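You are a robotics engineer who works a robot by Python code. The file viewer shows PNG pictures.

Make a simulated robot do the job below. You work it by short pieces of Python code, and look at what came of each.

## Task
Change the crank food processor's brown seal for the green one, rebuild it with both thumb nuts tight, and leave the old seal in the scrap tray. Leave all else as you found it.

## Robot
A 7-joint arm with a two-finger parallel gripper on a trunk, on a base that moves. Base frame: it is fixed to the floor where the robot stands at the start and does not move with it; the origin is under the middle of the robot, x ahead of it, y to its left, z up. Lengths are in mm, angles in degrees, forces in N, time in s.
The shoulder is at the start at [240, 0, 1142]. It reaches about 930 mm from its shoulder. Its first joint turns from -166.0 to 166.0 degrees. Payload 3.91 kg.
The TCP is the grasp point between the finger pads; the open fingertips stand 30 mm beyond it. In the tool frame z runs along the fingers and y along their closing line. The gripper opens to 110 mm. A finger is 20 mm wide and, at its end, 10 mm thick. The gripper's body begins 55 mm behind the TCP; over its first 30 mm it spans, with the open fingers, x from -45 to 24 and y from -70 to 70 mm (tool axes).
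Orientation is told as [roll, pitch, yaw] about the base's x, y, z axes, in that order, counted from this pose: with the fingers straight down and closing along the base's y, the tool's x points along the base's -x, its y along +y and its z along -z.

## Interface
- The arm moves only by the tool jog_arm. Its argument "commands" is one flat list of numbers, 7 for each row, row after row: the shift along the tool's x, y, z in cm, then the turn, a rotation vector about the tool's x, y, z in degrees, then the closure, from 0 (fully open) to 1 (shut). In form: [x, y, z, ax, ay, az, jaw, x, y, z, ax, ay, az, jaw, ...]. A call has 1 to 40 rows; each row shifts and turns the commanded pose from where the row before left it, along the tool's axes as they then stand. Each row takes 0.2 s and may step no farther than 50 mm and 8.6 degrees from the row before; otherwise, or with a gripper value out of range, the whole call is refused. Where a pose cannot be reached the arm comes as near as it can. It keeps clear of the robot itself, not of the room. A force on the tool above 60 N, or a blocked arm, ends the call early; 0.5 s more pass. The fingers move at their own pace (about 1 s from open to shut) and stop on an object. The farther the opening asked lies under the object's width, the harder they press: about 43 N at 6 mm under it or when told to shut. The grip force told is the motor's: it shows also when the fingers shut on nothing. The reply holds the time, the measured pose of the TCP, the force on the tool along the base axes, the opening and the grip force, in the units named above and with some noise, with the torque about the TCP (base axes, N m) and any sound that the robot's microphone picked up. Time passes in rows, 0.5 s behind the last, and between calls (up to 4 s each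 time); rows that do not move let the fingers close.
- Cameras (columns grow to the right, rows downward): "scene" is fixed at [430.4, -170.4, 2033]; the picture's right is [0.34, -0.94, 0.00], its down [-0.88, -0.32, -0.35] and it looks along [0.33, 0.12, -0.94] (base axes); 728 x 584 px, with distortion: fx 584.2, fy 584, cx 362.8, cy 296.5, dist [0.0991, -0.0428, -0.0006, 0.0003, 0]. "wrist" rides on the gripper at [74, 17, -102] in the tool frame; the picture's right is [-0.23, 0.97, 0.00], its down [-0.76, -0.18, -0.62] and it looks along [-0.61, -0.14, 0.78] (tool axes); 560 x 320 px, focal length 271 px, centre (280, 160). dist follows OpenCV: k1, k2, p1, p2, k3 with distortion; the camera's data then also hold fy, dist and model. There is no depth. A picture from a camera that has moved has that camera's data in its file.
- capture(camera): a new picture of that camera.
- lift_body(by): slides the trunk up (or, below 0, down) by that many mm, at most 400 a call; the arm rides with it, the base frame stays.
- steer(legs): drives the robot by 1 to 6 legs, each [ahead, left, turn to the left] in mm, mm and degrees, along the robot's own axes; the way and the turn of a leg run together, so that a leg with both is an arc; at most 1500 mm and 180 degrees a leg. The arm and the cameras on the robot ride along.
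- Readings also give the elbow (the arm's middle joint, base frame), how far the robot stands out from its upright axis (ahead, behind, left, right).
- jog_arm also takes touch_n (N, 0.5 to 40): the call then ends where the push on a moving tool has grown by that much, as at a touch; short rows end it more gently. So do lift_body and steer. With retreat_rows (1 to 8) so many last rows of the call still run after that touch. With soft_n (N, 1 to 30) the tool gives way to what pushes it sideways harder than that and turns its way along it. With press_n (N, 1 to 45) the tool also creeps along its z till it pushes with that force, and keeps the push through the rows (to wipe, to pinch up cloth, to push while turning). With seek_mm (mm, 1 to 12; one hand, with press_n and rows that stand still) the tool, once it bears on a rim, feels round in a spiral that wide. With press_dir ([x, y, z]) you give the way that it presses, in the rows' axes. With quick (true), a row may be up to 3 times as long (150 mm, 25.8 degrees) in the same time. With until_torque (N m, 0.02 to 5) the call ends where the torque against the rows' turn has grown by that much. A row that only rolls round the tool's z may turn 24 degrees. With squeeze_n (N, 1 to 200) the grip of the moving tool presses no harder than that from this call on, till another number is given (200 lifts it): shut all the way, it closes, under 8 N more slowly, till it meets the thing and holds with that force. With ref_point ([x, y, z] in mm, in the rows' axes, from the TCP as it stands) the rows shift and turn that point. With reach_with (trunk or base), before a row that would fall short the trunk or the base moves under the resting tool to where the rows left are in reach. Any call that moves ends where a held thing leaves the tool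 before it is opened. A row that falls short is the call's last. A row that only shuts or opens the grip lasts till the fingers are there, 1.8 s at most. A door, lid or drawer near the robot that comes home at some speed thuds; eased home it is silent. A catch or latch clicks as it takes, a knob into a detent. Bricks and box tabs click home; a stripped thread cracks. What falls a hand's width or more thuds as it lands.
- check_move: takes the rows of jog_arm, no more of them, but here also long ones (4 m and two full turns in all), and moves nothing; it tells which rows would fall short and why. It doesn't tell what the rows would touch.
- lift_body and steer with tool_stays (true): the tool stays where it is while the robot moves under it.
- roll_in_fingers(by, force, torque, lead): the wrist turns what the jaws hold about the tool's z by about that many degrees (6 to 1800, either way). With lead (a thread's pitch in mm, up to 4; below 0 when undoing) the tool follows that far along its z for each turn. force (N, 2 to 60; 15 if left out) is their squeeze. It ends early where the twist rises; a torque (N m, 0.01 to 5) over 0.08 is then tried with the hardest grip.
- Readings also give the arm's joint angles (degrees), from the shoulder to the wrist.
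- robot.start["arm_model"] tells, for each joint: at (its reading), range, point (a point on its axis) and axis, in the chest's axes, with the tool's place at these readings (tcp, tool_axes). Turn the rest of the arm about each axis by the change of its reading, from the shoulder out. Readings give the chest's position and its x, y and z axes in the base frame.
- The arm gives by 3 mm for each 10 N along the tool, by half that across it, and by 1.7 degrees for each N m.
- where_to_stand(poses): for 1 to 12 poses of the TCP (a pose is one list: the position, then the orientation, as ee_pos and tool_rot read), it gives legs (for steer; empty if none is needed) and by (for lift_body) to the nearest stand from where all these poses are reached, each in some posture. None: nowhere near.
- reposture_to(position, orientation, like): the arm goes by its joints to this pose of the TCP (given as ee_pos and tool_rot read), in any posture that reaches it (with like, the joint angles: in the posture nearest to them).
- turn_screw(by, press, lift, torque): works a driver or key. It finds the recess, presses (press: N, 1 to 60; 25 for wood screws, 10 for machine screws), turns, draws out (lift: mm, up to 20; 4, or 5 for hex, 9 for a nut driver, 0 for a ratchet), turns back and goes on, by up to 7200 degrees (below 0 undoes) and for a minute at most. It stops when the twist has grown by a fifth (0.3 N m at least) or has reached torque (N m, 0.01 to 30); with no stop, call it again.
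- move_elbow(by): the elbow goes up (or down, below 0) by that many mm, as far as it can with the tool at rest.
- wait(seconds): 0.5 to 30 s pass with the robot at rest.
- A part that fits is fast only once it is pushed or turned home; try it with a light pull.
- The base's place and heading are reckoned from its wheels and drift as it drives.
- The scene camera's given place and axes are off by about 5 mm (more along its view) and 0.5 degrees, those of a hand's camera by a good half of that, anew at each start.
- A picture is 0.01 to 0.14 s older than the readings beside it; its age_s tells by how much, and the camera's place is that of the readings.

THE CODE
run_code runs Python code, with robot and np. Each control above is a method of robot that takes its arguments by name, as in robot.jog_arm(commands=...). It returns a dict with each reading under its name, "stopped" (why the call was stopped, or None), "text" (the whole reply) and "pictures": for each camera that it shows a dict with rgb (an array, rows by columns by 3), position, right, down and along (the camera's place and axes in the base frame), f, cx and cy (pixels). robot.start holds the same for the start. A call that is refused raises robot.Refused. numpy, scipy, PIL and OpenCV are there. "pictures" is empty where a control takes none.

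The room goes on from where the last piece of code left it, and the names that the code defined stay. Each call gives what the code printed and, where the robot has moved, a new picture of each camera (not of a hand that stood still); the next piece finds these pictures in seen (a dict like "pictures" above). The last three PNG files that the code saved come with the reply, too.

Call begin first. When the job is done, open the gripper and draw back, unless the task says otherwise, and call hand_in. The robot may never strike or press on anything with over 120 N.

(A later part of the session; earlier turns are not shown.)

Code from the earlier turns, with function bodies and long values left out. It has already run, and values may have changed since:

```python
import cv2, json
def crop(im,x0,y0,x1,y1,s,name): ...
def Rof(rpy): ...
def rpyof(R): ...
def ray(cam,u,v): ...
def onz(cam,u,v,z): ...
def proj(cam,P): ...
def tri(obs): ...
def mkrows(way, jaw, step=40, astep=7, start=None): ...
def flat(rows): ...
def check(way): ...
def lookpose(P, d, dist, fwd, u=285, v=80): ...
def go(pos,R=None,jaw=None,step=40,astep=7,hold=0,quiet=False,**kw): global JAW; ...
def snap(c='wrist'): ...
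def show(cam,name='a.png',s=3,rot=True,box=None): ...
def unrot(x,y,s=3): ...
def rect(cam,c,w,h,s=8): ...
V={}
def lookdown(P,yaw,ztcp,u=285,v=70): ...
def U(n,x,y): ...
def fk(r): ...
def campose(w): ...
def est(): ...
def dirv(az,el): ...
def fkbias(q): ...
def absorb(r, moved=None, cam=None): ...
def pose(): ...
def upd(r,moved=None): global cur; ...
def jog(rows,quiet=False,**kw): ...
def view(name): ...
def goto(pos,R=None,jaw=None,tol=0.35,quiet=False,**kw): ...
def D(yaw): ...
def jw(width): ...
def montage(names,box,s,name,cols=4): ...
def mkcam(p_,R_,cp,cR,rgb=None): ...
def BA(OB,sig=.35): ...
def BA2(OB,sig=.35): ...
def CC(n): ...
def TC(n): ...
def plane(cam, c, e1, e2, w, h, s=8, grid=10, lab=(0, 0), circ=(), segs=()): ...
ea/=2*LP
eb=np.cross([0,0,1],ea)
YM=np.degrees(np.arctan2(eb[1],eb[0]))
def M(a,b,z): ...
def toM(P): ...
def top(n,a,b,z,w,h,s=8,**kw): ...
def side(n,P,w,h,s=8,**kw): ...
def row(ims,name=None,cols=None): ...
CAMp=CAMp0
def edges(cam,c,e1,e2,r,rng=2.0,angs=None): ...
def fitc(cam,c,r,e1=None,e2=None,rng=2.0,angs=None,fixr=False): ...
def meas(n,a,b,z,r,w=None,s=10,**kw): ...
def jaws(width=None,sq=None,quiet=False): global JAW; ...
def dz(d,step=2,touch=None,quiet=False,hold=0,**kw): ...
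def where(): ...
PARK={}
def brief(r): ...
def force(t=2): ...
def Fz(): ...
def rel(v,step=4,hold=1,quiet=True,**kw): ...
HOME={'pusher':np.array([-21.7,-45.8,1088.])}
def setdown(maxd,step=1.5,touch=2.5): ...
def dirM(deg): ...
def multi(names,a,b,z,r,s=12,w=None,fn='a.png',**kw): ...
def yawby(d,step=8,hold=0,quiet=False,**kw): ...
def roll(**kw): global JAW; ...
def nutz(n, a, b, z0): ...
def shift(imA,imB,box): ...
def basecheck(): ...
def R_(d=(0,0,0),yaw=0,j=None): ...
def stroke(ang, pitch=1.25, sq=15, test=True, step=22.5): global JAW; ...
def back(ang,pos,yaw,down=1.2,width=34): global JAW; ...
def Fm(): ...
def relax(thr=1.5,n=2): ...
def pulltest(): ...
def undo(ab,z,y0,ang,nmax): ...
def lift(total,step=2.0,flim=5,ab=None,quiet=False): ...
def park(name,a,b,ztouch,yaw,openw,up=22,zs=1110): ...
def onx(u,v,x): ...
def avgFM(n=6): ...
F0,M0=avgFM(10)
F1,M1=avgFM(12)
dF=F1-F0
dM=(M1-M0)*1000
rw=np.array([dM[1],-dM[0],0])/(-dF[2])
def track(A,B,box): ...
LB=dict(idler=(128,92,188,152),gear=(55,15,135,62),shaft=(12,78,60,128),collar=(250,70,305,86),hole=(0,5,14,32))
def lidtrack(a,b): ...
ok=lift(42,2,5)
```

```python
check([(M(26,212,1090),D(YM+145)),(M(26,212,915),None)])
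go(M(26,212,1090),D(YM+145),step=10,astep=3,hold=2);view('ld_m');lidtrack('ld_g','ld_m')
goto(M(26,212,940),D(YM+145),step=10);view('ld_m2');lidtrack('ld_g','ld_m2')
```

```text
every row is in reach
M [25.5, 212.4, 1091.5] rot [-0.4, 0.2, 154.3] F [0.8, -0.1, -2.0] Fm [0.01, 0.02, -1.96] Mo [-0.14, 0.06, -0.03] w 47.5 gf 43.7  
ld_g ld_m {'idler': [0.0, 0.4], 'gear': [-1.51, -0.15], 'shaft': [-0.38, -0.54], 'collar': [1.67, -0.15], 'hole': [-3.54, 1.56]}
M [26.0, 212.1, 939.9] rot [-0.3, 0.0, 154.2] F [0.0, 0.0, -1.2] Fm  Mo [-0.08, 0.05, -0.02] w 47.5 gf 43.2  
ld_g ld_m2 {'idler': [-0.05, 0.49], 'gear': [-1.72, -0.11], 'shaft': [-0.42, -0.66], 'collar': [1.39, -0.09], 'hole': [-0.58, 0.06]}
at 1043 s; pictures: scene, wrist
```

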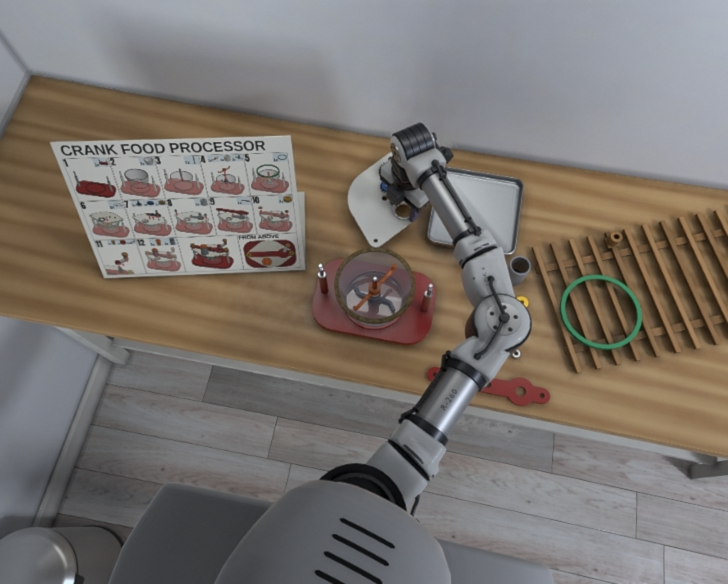

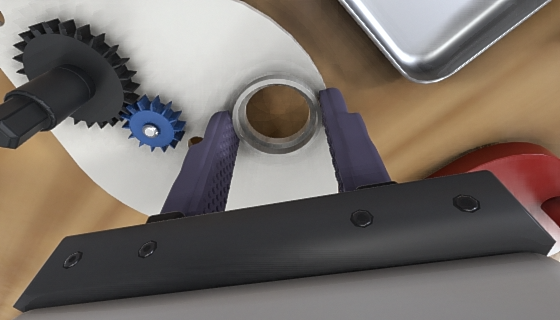

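```python
dz(-30,step=1.5,touch=4);where()
for i in range(4):
    dz(-0.5,hold=3)
    if Fz()>1.0: break
if Fz()>1.0:
    PARK['lid']=where();view('ld_d');jaws(56);dz(30,step=5);view('pk_lid')
    goto(M(26,212,1110),D(YM+145),quiet=True,jaw=0)
    for i,y in enumerate((180,90,0)):
        pp,RR=lookdown(M(0,0,987),YM+y,1130,v=85);goto(pp,RR,quiet=True);view('bw%d'%i)
    row([top('bw%d'%i,0,0,987,190,190,4.6,circ=[(0,0,78),(0,0,69)]) for i in range(3)],'a.png',2)
```

```text
M [24.6, 213.2, 916.3] rot [-0.2, 0.0, 154.4] F [-0.1, 0.0, -1.4] Fm  Mo [-0.09, 0.06, -0.01] w 47.5 gf 43.7 stopped in row 19: the force on the tool changed by as much as was asked; the commanded pose now lies on the r 
TCP in M [24.57, 213.19, 916.35] tip z 886.3 yaw-YM 145.2
M [24.7, 213.2, 915.9] rot [-0.2, 0.1, 154.4] F [1.0, -0.1, -0.4] Fm [0.46, 0.18, -0.52] Mo [-0.11, 0.01, 0.01] w 47.5 gf 43.1  
M [24.9, 213.1, 915.6] rot [-0.1, 0.1, 154.4] F [1.0, 0.2, 2.4] Fm [0.02, 0.16, 1.93] Mo [-0.16, 0.07, -0.04] w 47.5 gf 42.5  
TCP in M [24.95, 213.14, 915.6] tip z 885.6 yaw-YM 145.2
M [24.8, 213.0, 915.6] rot [-0.2, 0.1, 154.4] F [-0.3, -0.8, 0.8] Fm [0.09, -0.1, 0.12] Mo [-0.01, -0.03, 0.0] w 55.4 gf 0.0  
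M [24.9, 212.9, 945.1] rot [-0.2, 0.1, 154.4] F [-0.4, -1.3, -0.6] Fm  Mo [0.01, -0.01, 0.0] w 55.4 gf 0.0
at 1067 s; pictures: scene, wrist, a.png
```

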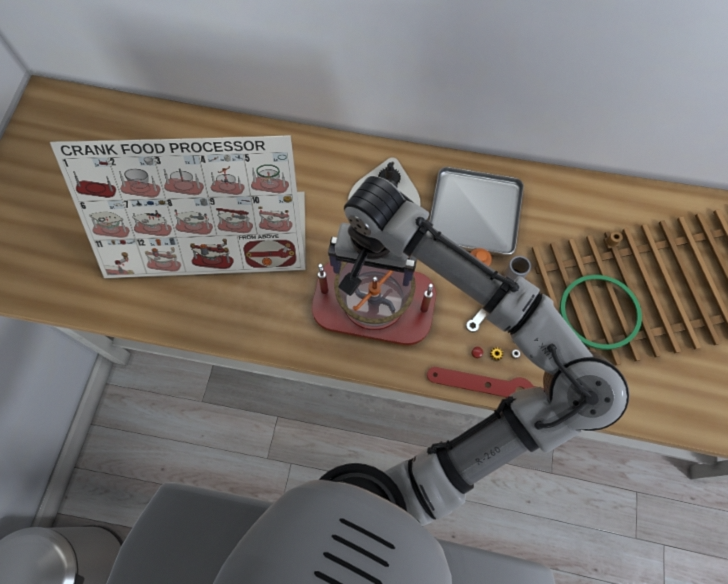

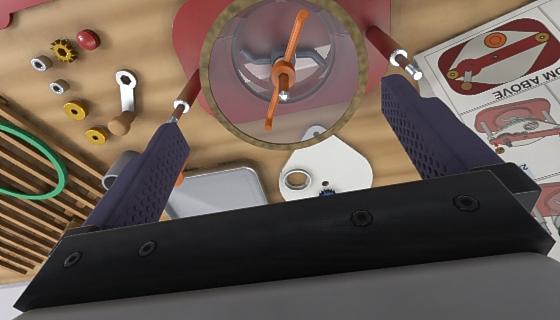

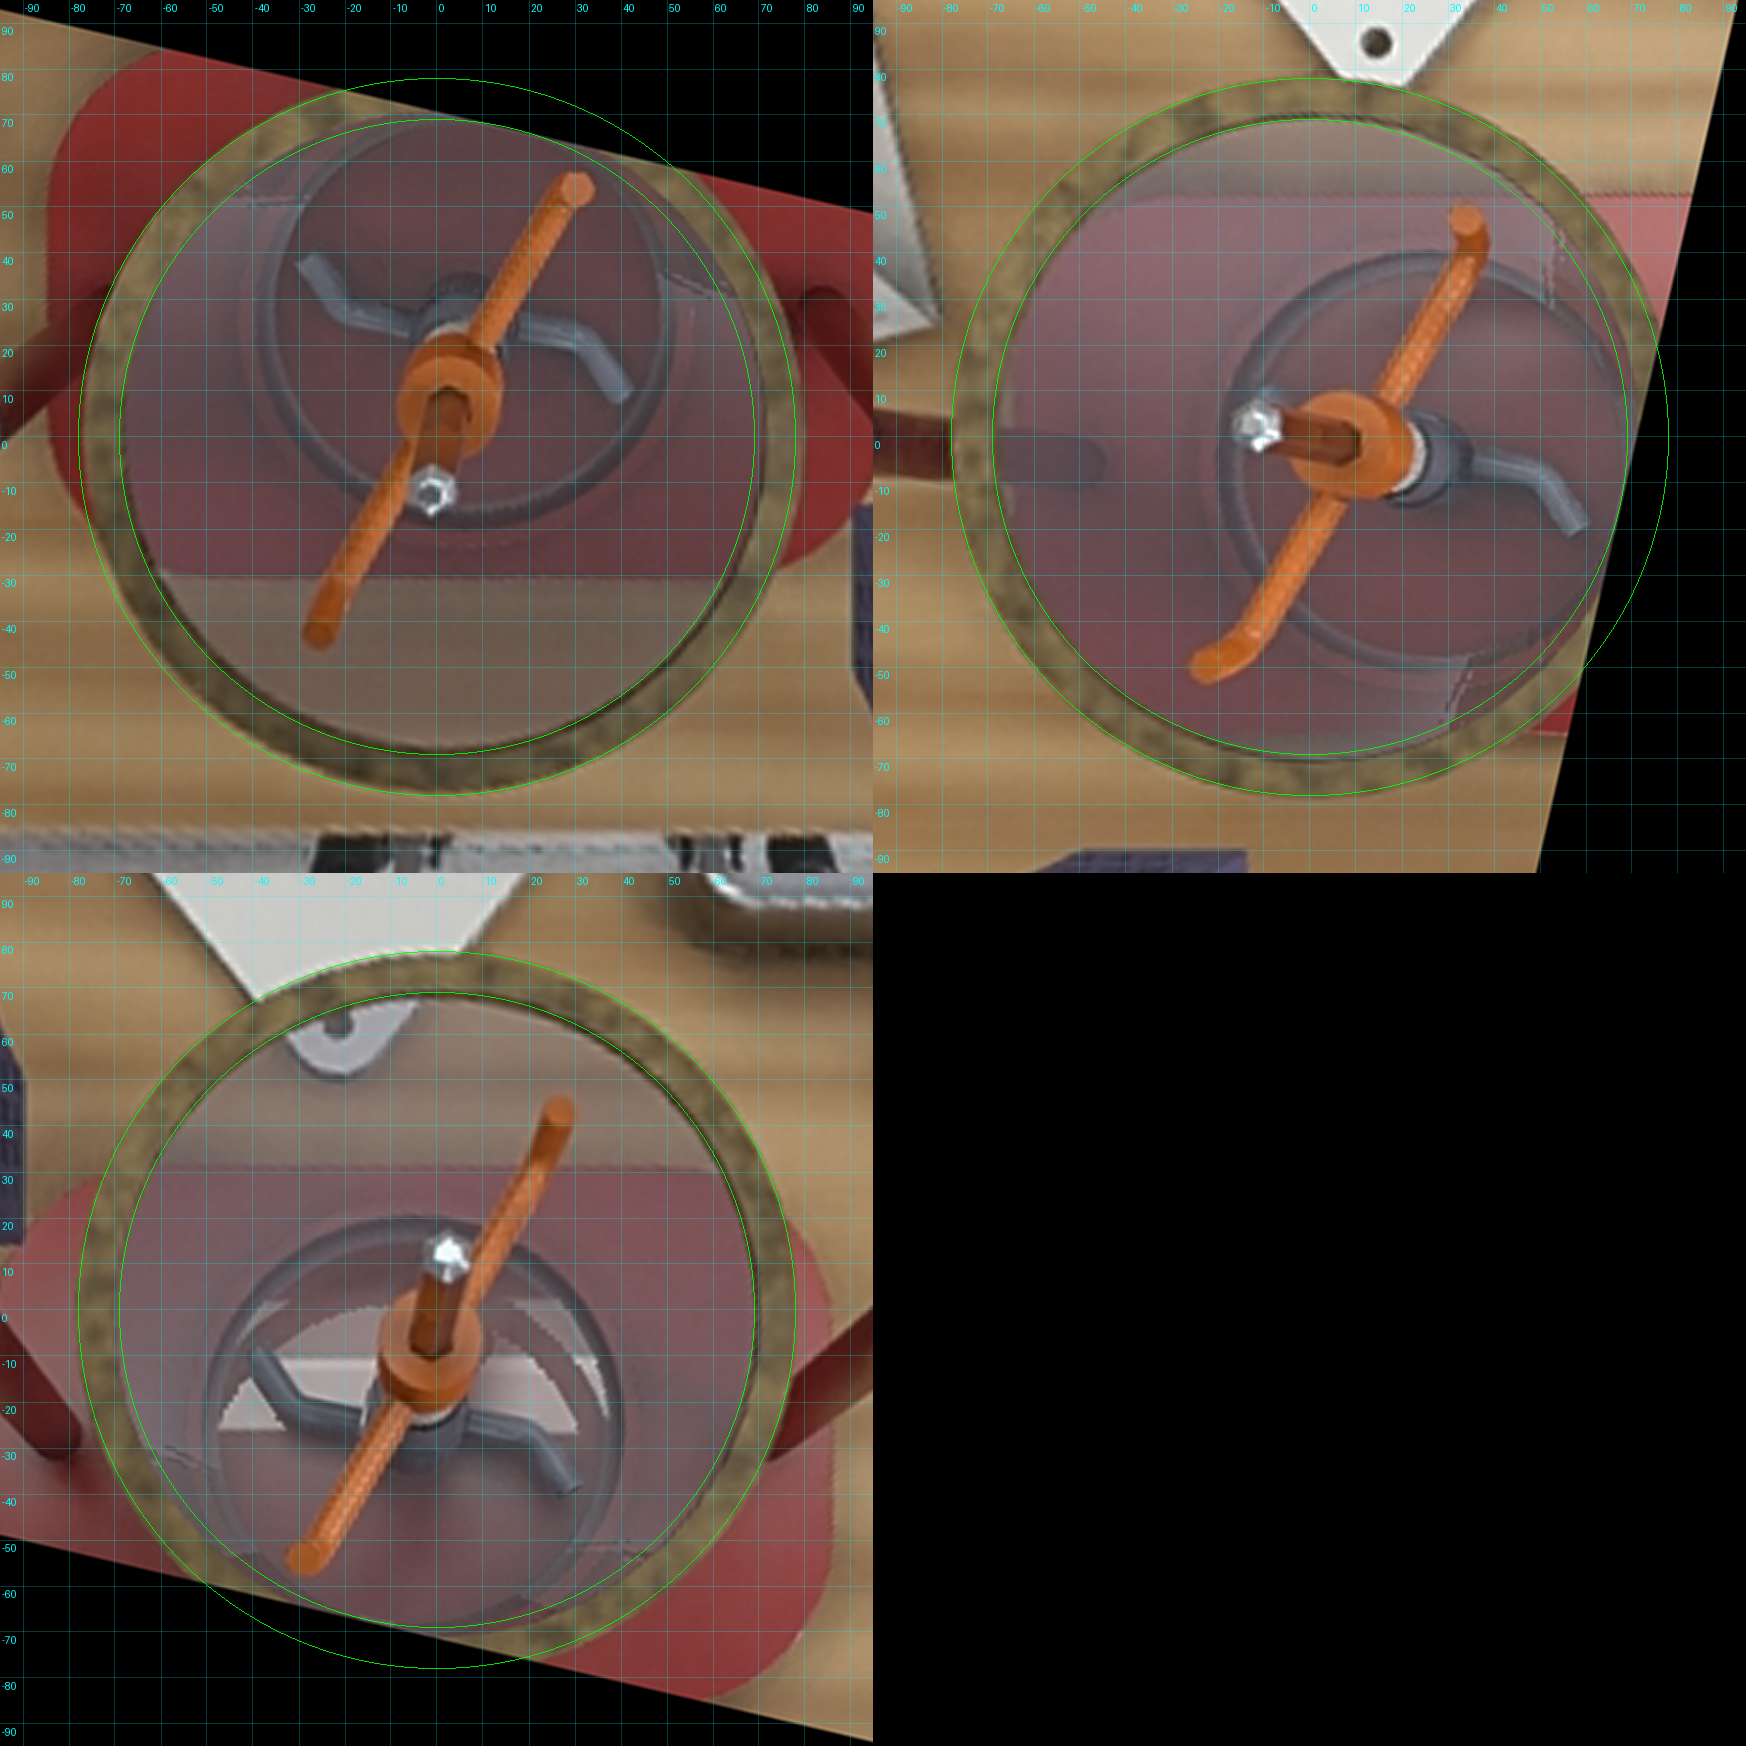

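```python
pp,RR=lookpose(M(20,-10,983),dirv(YM+50,12),270,[0,0,1],v=85);print(toM(pp),toM(pp+RR@[0,60,30]),toM(pp+RR@[0,-60,30]),toM(pp+RR@CAMp))
check([(pp+[0,0,80],RR),(pp,RR)])
```

```text
[ 130.8  -91.2 1040.8] [  75.  -125.5 1026.5] [ 145.9  -28.8 1021.1] [ 222.3 -179.8 1039.1]
every row is in reach
at 1067 s; pictures: scene, wrist
```

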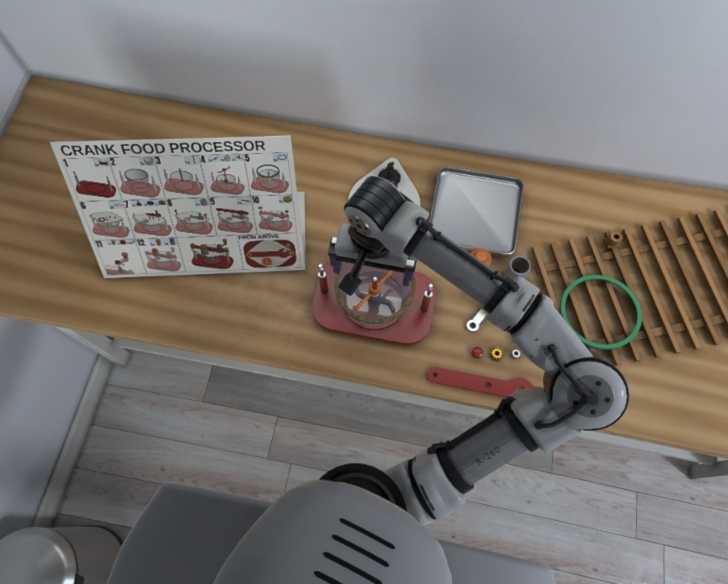

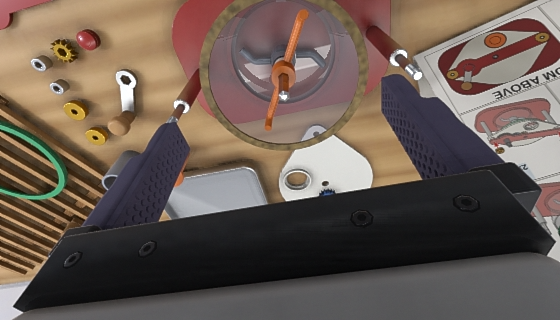

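```python
SV=(pp,RR)
go(pp+[0,0,90],RR,quiet=True);goto(pp,RR);view('sv_old')
show(V['sv_old'],'a.png',7,True,(150,10,410,160))
row([side('sv_old',M(0,0,985),180,50,9,grid=5),side('sv_old',M(*(-77.5*dirM(50)),985),110,40,14,grid=2),side('sv_old',M(*(69.5*dirM(50)),985),110,40,14,grid=2)],'b.png',1)
```

```text
M [130.7, -91.1, 1040.9] rot [5.1, -55.3, 58.8] F [0.3, -0.2, 0.2] Fm  Mo [-0.05, 0.02, 0.01] w 109.8 gf 0.1
at 1073 s; pictures: scene, wrist, a.png, b.png
```

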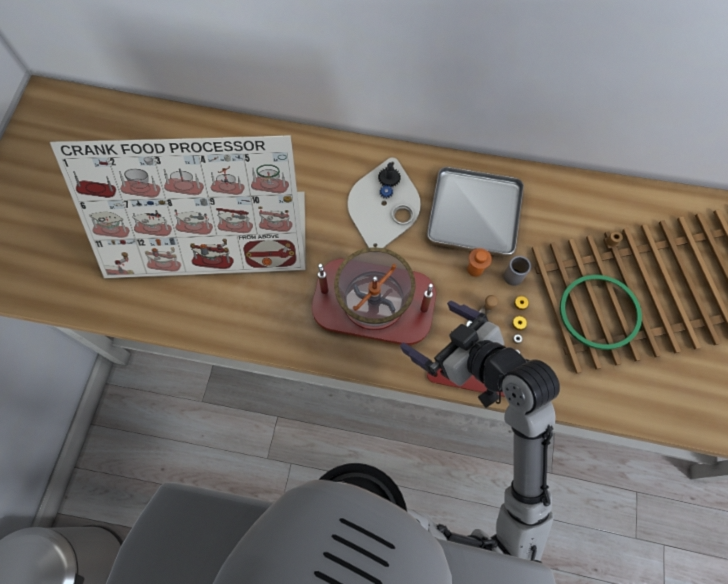

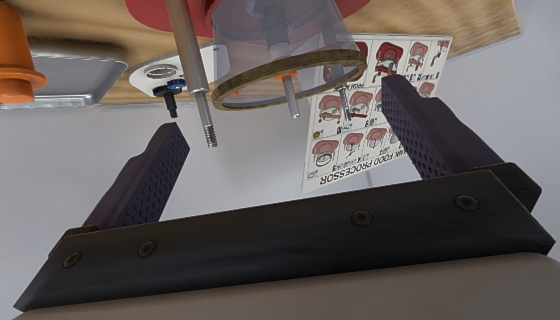

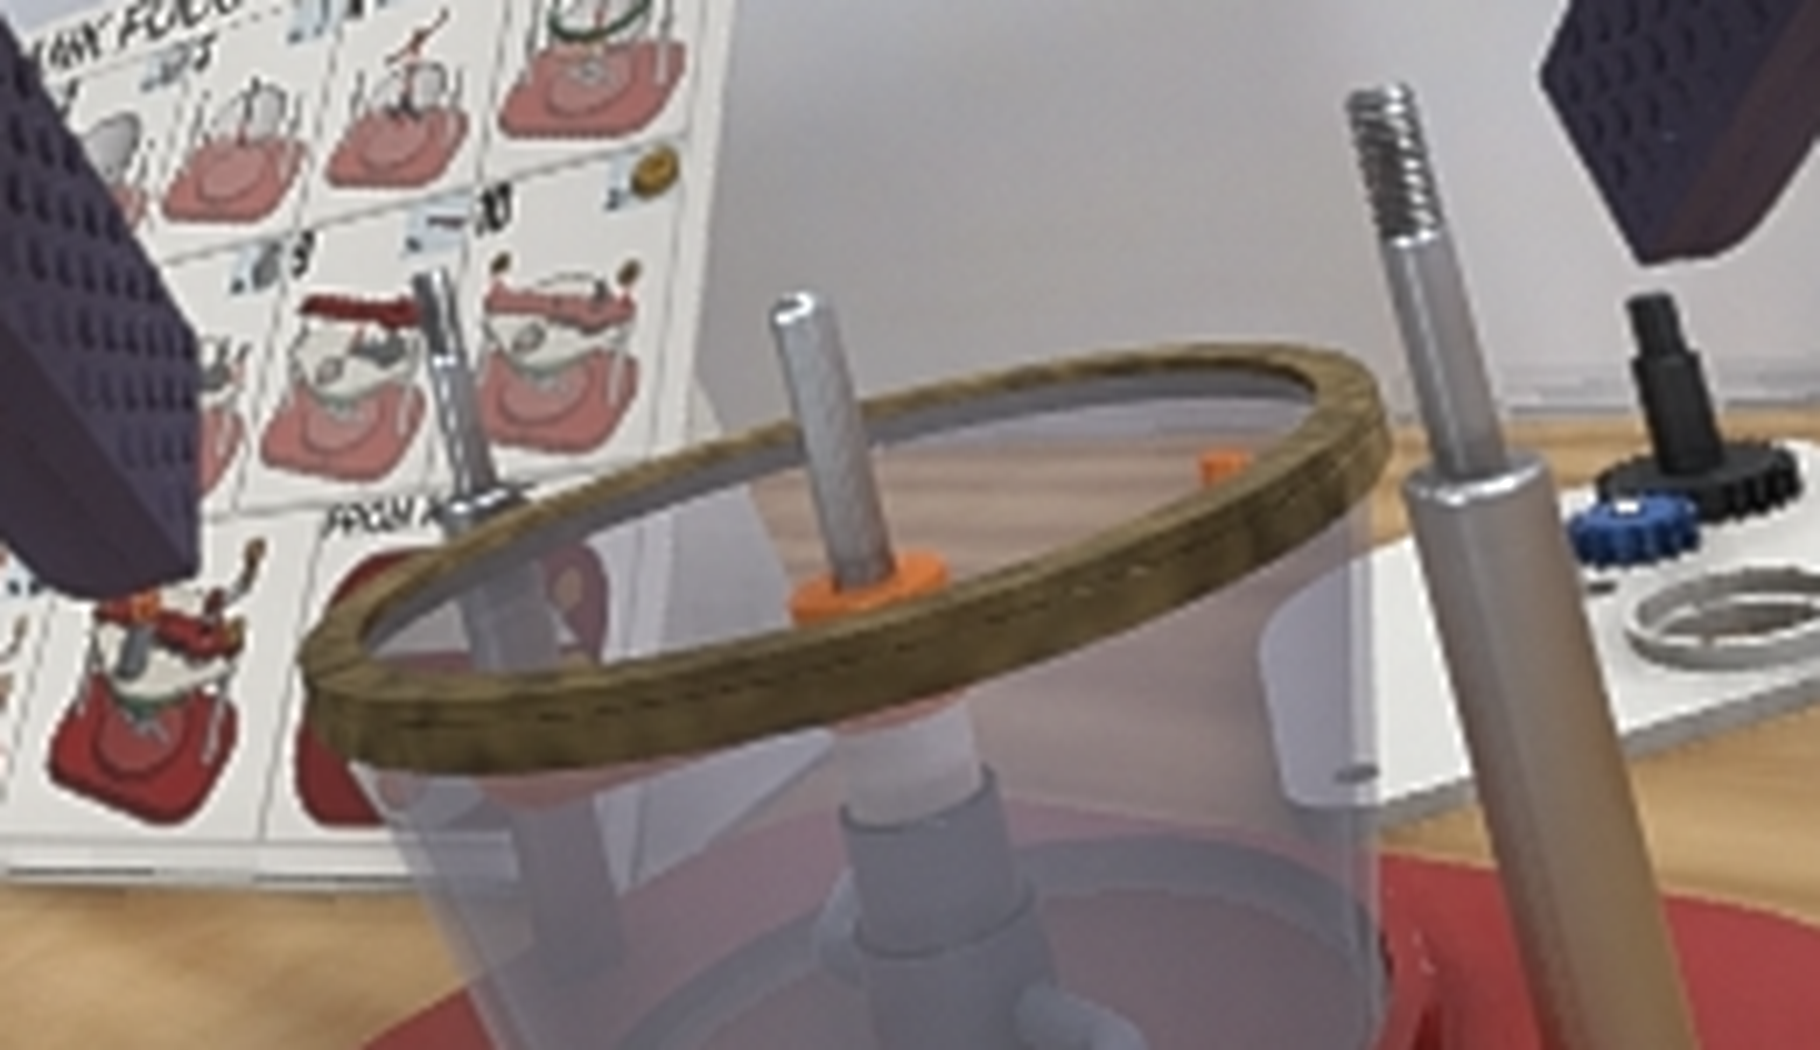

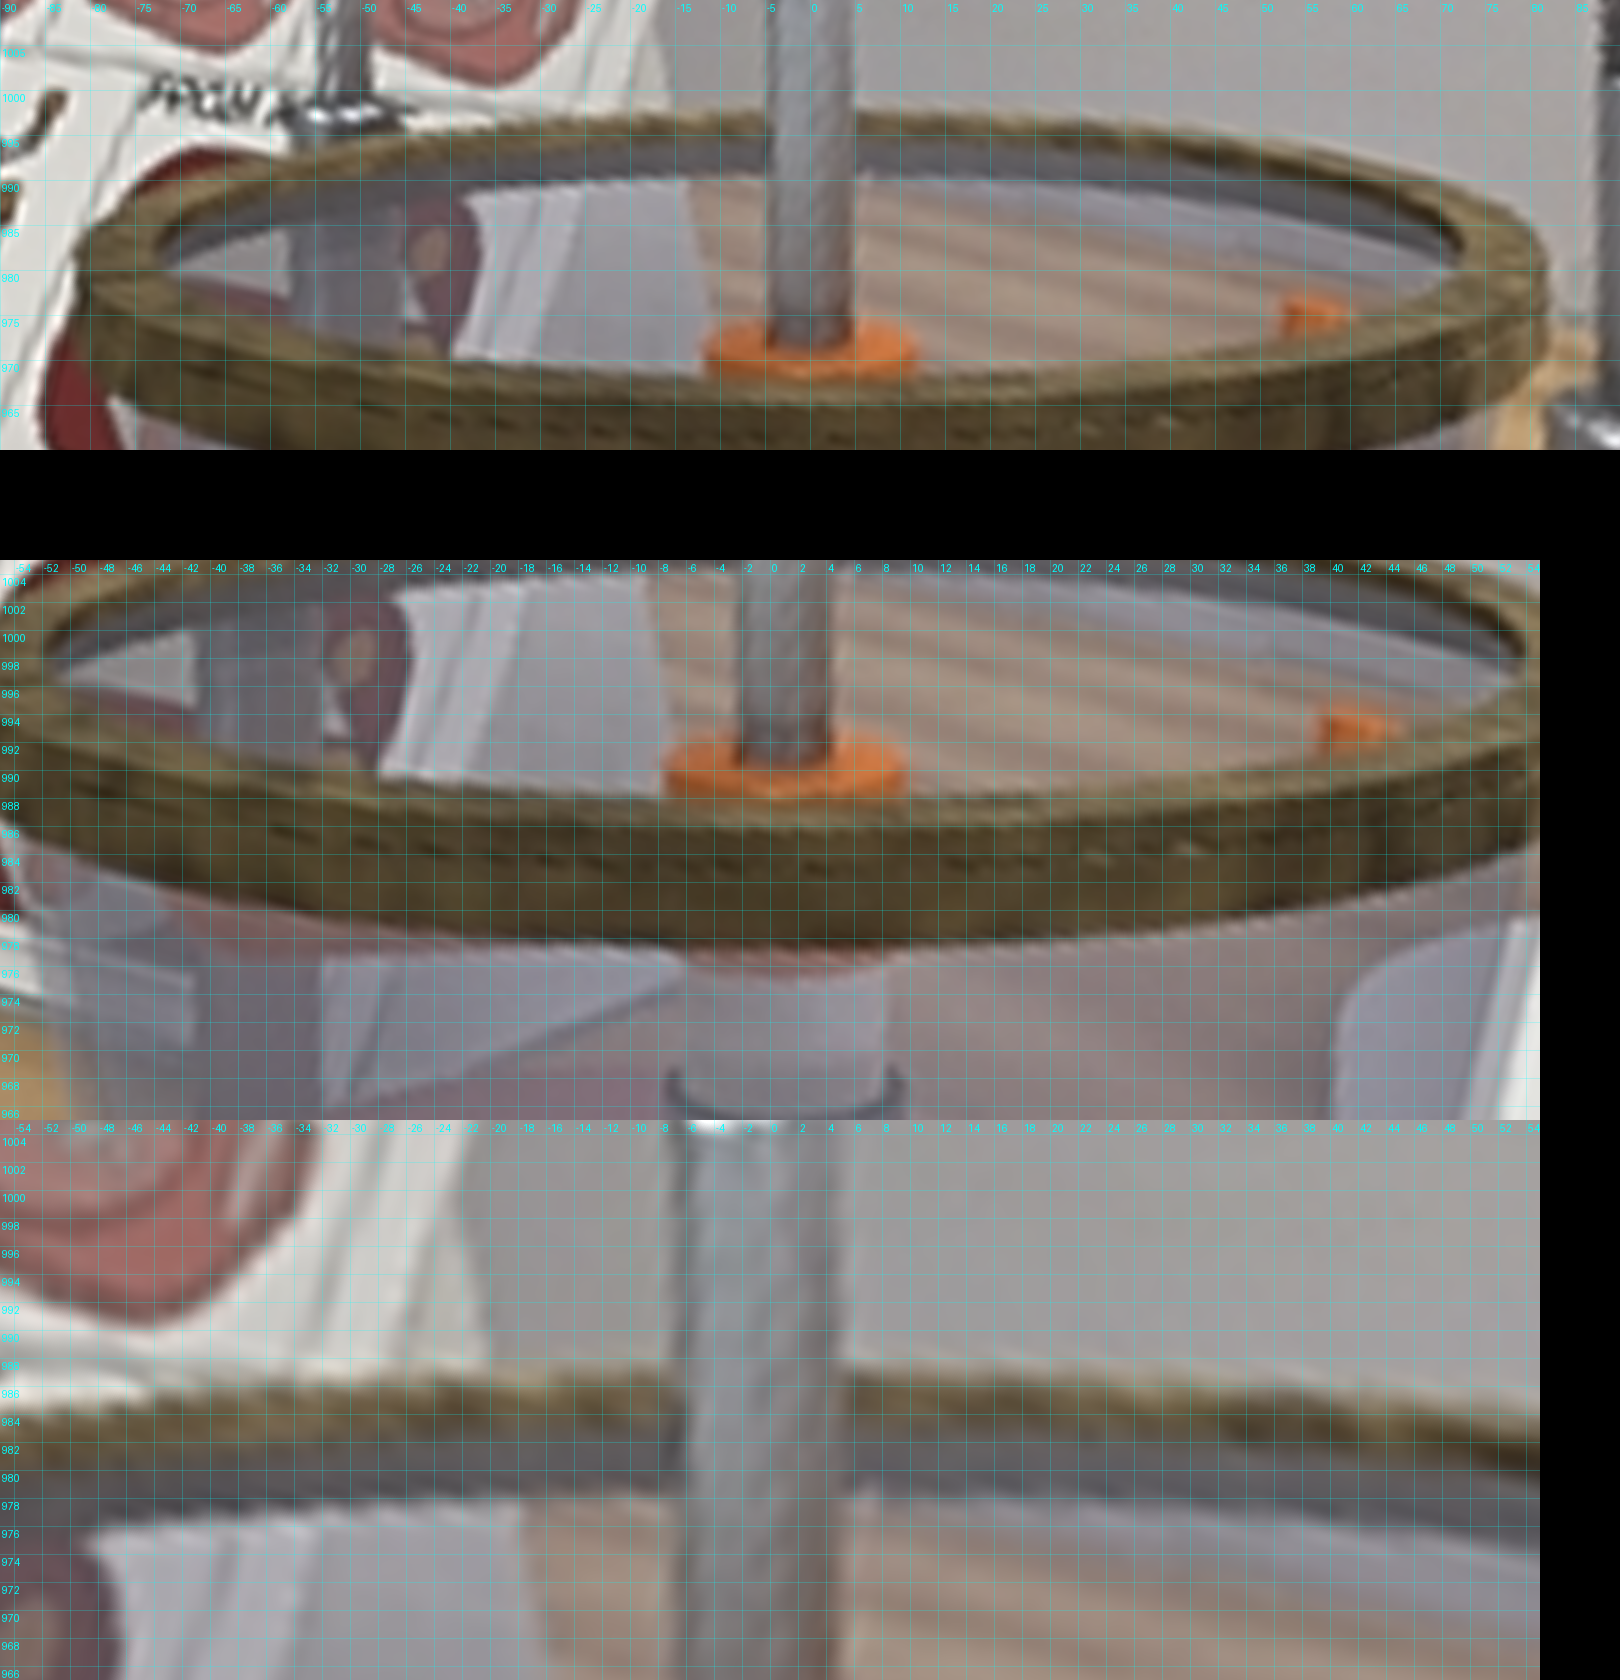

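```python
go(SV[0]+[0,0,90],SV[1],quiet=True)
g=73.5*dirM(225)
goto(M(*g,1110),D(YM+135),quiet=True,jaw=jw(22))
goto(M(*g,1050),D(YM+135),step=10);view('os0')
m,I1=meas('os0',0,0,986.5,77.5,w=190,s=4.5,rng=1.5,angs=np.r_[0:60:3,120:220:3,270:360:3])
m,I2=meas('os0',0,0,986.5,69.5,w=190,s=4.5,rng=1.5,angs=np.r_[0:60:3,270:360:3])
row([I1,I2],'a.png')
jaws(2,quiet=True)
goto(M(*g,1022),D(YM+135),step=5)
dz(-10,step=0.8,touch=1.8);where();dz(-0.4,hold=3);where()
dz(8,step=2)
```

```text
M [52.1, -51.8, 1049.9] rot [-0.1, -0.1, 144.3] F [-0.3, -0.3, -0.5] Fm  Mo [0.02, -0.01, 0.04] w 21.8 gf 0.1  
os0 centre [-1.19, -0.25, 986.5] r 78.77 res 0.12
os0 centre [-0.12, -0.49, 986.5] r 69.65 res 0.11
M [52.2, -51.8, 1022.1] rot [-0.2, 0.1, 143.8] F [-0.2, -0.7, -0.5] Fm  Mo [-0.01, -0.02, 0.01] w 0.0 gf 33.2  
M [52.6, -53.4, 1015.6] rot [-0.2, 0.1, 143.8] F [-0.7, -0.1, 0.2] Fm  Mo [0.01, 0.0, -0.02] w 0.0 gf 33.2 stopped in row 10: the force on the tool changed by as much as was asked; the commanded pose now lies on the r 
TCP in M [52.58, -53.44, 1015.56] tip z 985.6 yaw-YM 134.6
M [52.6, -53.4, 1015.4] rot [-0.2, 0.1, 143.8] F [-0.2, -0.2, 1.3] Fm [-0.22, 0.12, 0.15] Mo [0.03, 0.01, -0.03] w 0.0 gf 33.3  
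TCP in M [52.59, -53.44, 1015.37] tip z 985.4 yaw-YM 134.6
M [52.5, -52.7, 1023.6] rot [-0.2, 0.1, 143.8] F [0.0, -0.2, 0.1] Fm  Mo [0.02, -0.01, 0.02] w 0.0 gf 33.5
at 1091 s; pictures: scene, wrist, a.png
```

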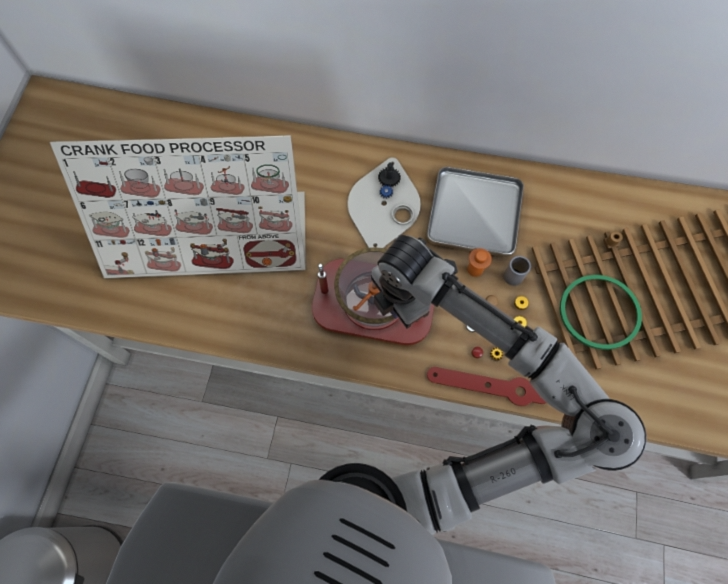

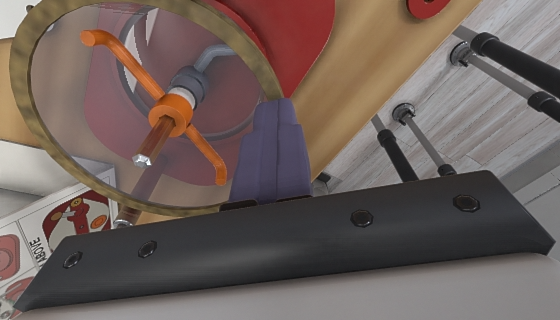

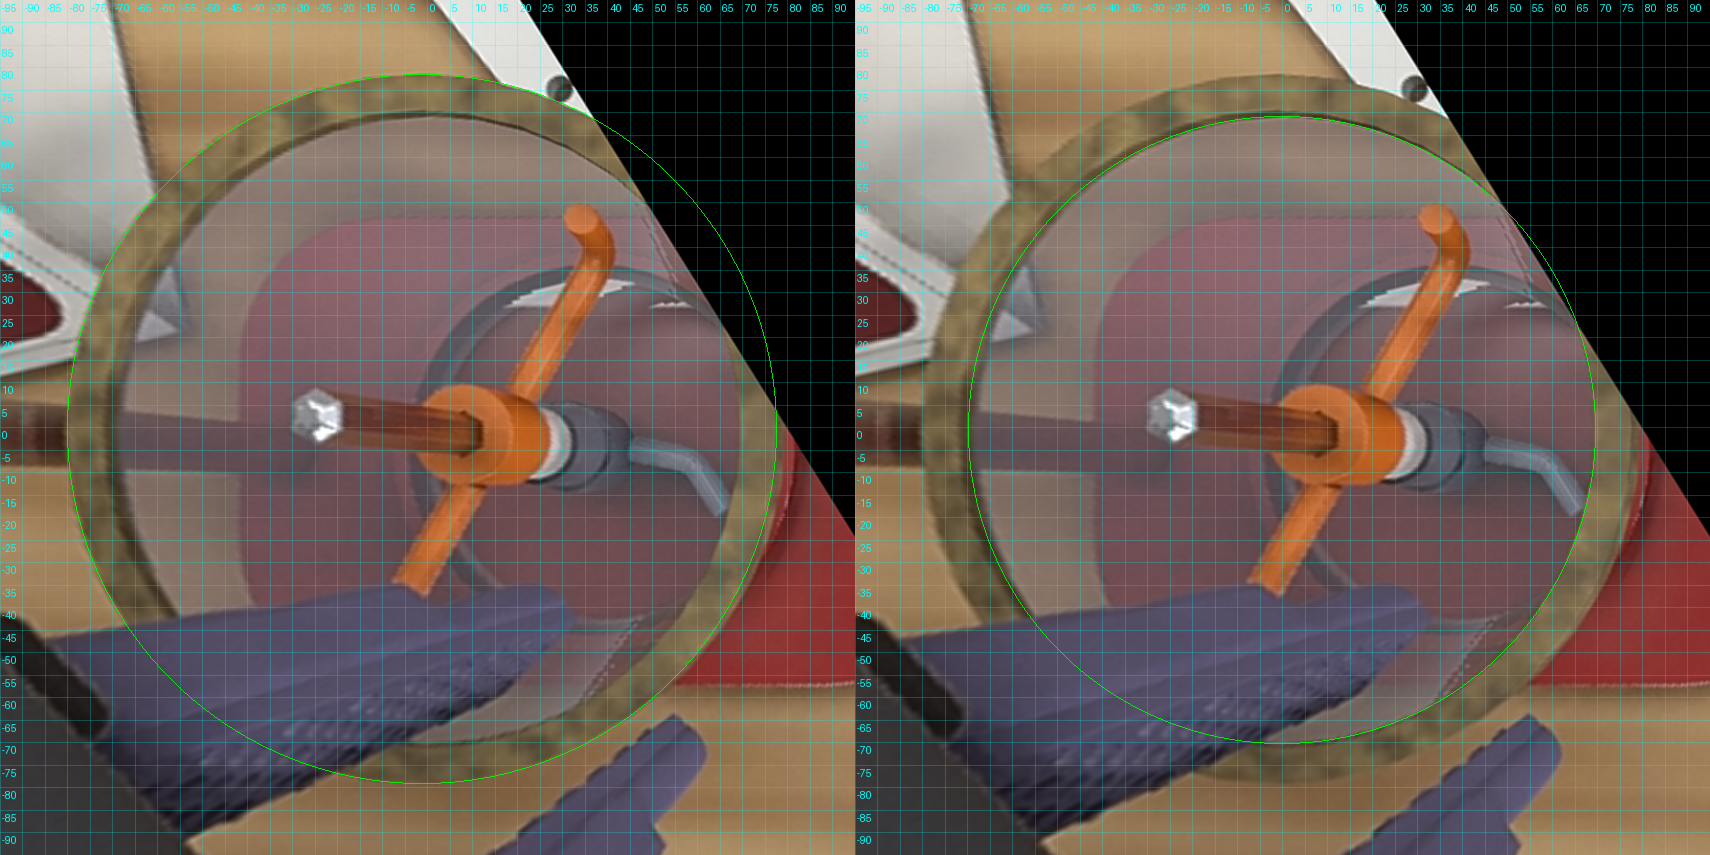

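```python
jaws(20,quiet=True)
g=73.7*dirM(225)+[0,-0.3]
goto(M(*g,1020),D(YM+135),step=4)
goto(M(*g,1012.5),D(YM+135),step=2)
jaws(sq=25);HOME['seal']=where();view('os_g')
ok=lift(6,1,4);view('os_l');montage(['os_g','os_l'],(0,0,420,240),3,'a.png',1)
```

```text
M [52.3, -52.3, 1020.1] rot [-0.1, 0.0, 144.3] F [0.2, -0.3, -0.2] Fm  Mo [-0.01, -0.02, 0.01] w 20.0 gf 0.0  
M [52.1, -52.5, 1012.6] rot [-0.1, 0.0, 143.7] F [0.0, 0.1, 0.4] Fm  Mo [-0.04, 0.04, -0.03] w 20.0 gf 0.0  
M [52.0, -52.5, 1012.6] rot [-0.1, 0.0, 143.7] F [0.8, 0.5, -0.7] Fm [0.37, 0.42, -0.02] Mo [-0.02, 0.02, -0.01] w 7.6 gf 27.0  
TCP in M [51.99, -52.52, 1012.64] tip z 982.6 yaw-YM 134.5
M [52.3, -52.5, 1013.7] rot [-0.1, 0.0, 143.7] F [0.9, 0.2, -1.0] Fm [0.19, 0.2, 0.18] Mo [0.01, 0.02, 0.02] w 7.5 gf 26.6  
M [52.6, -52.5, 1014.7] rot [-0.1, 0.0, 143.7] F [-0.1, -0.2, -1.6] Fm [-0.3, -0.14, -0.08] Mo [-0.03, -0.02, 0.03] w 7.5 gf 26.9  
M [52.4, -52.6, 1015.6] rot [-0.1, 0.0, 143.7] F [0.1, -0.8, -0.5] Fm [-0.05, -0.25, -0.52] Mo [0.01, -0.01, -0.03] w 7.5 gf 26.8  
M [52.4, -52.6, 1016.5] rot [-0.1, 0.0, 143.7] F [-0.1, -0.1, 0.2] Fm [0.11, -0.44, -0.55] Mo [-0.05, 0.02, -0.04] w 7.5 gf 27.0  
M [52.4, -52.8, 1017.4] rot [-0.1, 0.0, 143.7] F [0.0, 0.0, -0.8] Fm [-0.1, 0.09, -0.42] Mo [-0.02, 0.03, 0.02] w 7.5 gf 27.2  
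M [52.1, -52.8, 1018.4] rot [-0.1, 0.0, 143.7] F [0.4, -0.1, -0.3] Fm [0.01, -0.27, -0.76] Mo [-0.03, -0.05, 0.0] w 7.5 gf 26.6
at 1103 s; pictures: scene, wrist, a.png
```

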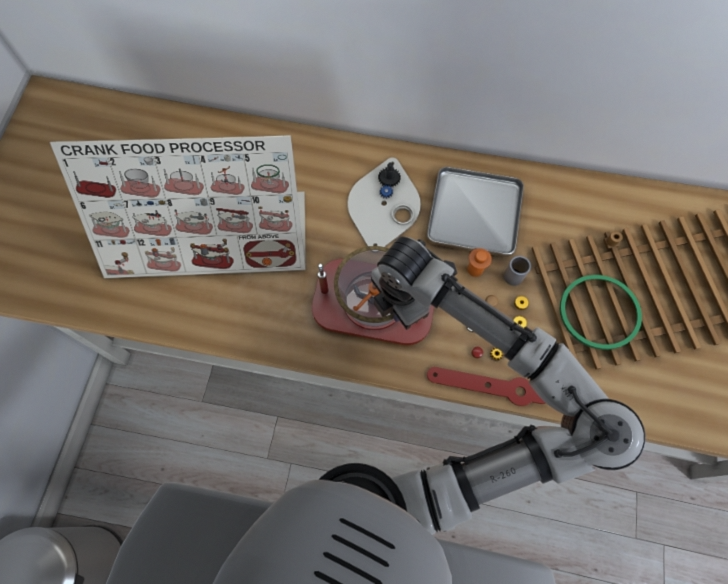

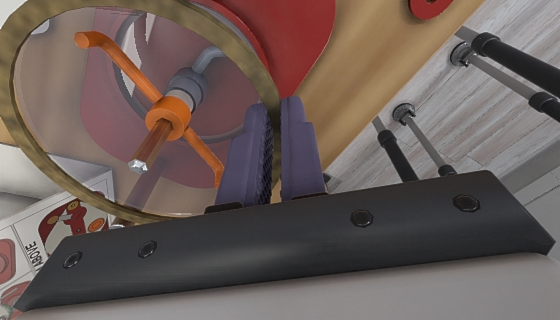

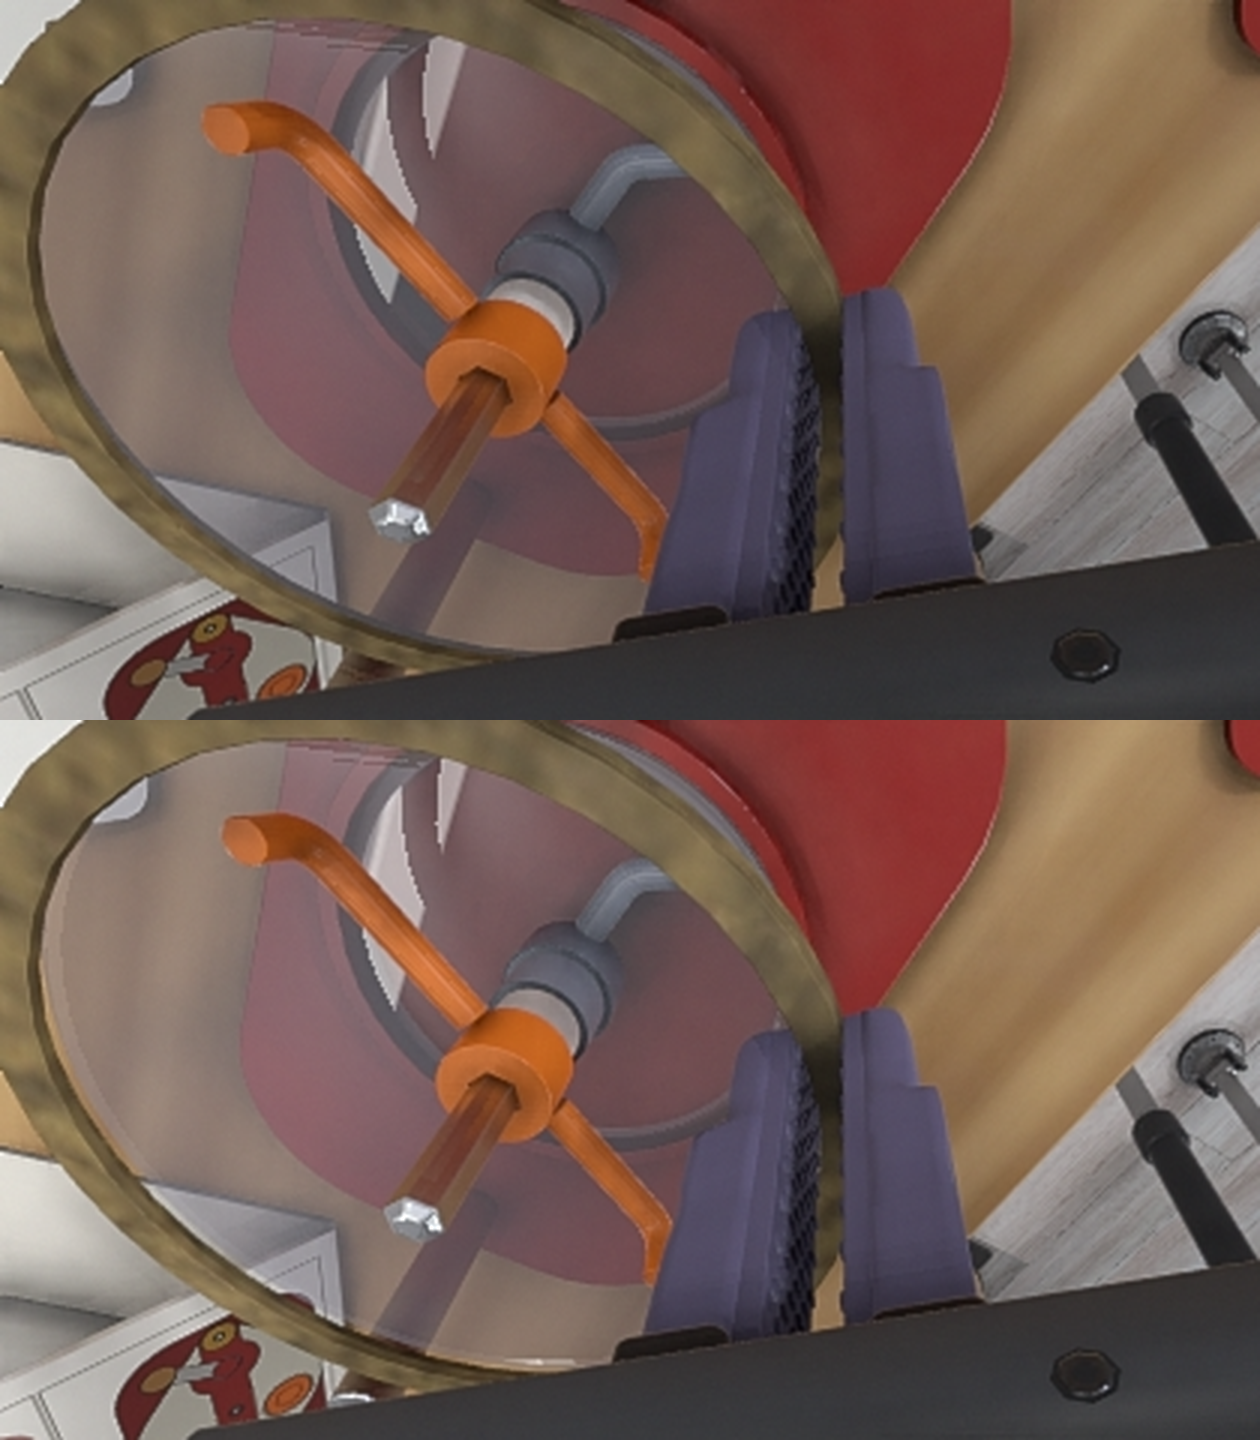

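```python
ok=lift(12,3,3)
goto(M(52,-52.5,1090),D(YM+135),step=10,quiet=True);view('os_m')
go(M(229,195.5,1090),D(YM+135),step=15,quiet=True)
goto(M(229,195.5,975),D(YM+135),step=15);view('os_t')
top('os_t',177,248,896,240,240,5,circ=[(177,248,77.5)]).save('a.png')
plane(snap('scene'),M(177,248,896),ea,eb,300,300,3,grid=20,lab=(177,248)).save('b.png')
```

```text
M [52.5, -52.7, 1021.5] rot [-0.1, 0.0, 143.7] F [-0.5, 0.1, -0.2] Fm [0.09, -0.27, -0.3] Mo [0.01, 0.04, 0.01] w 7.5 gf 26.8  
M [52.5, -52.9, 1024.5] rot [-0.1, 0.0, 143.7] F [0.7, 0.4, -0.8] Fm [-0.21, 0.16, -0.63] Mo [0.0, -0.01, -0.01] w 7.5 gf 26.5  
M [52.4, -53.0, 1027.4] rot [-0.1, 0.0, 143.7] F [-0.1, -0.3, 0.5] Fm [0.25, -0.05, -0.1] Mo [0.01, -0.03, 0.01] w 7.5 gf 26.8  
M [52.3, -52.9, 1030.6] rot [-0.1, 0.0, 143.7] F [0.1, 0.6, -1.3] Fm [-0.05, -0.15, -0.1] Mo [-0.03, 0.02, 0.02] w 7.5 gf 26.8  
M [228.9, 195.7, 975.1] rot [0.0, 0.1, 144.2] F [0.0, 0.1, 0.3] Fm  Mo [-0.03, 0.01, 0.0] w 7.5 gf 26.9
at 1118 s; pictures: scene, wrist, a.png, b.png
```

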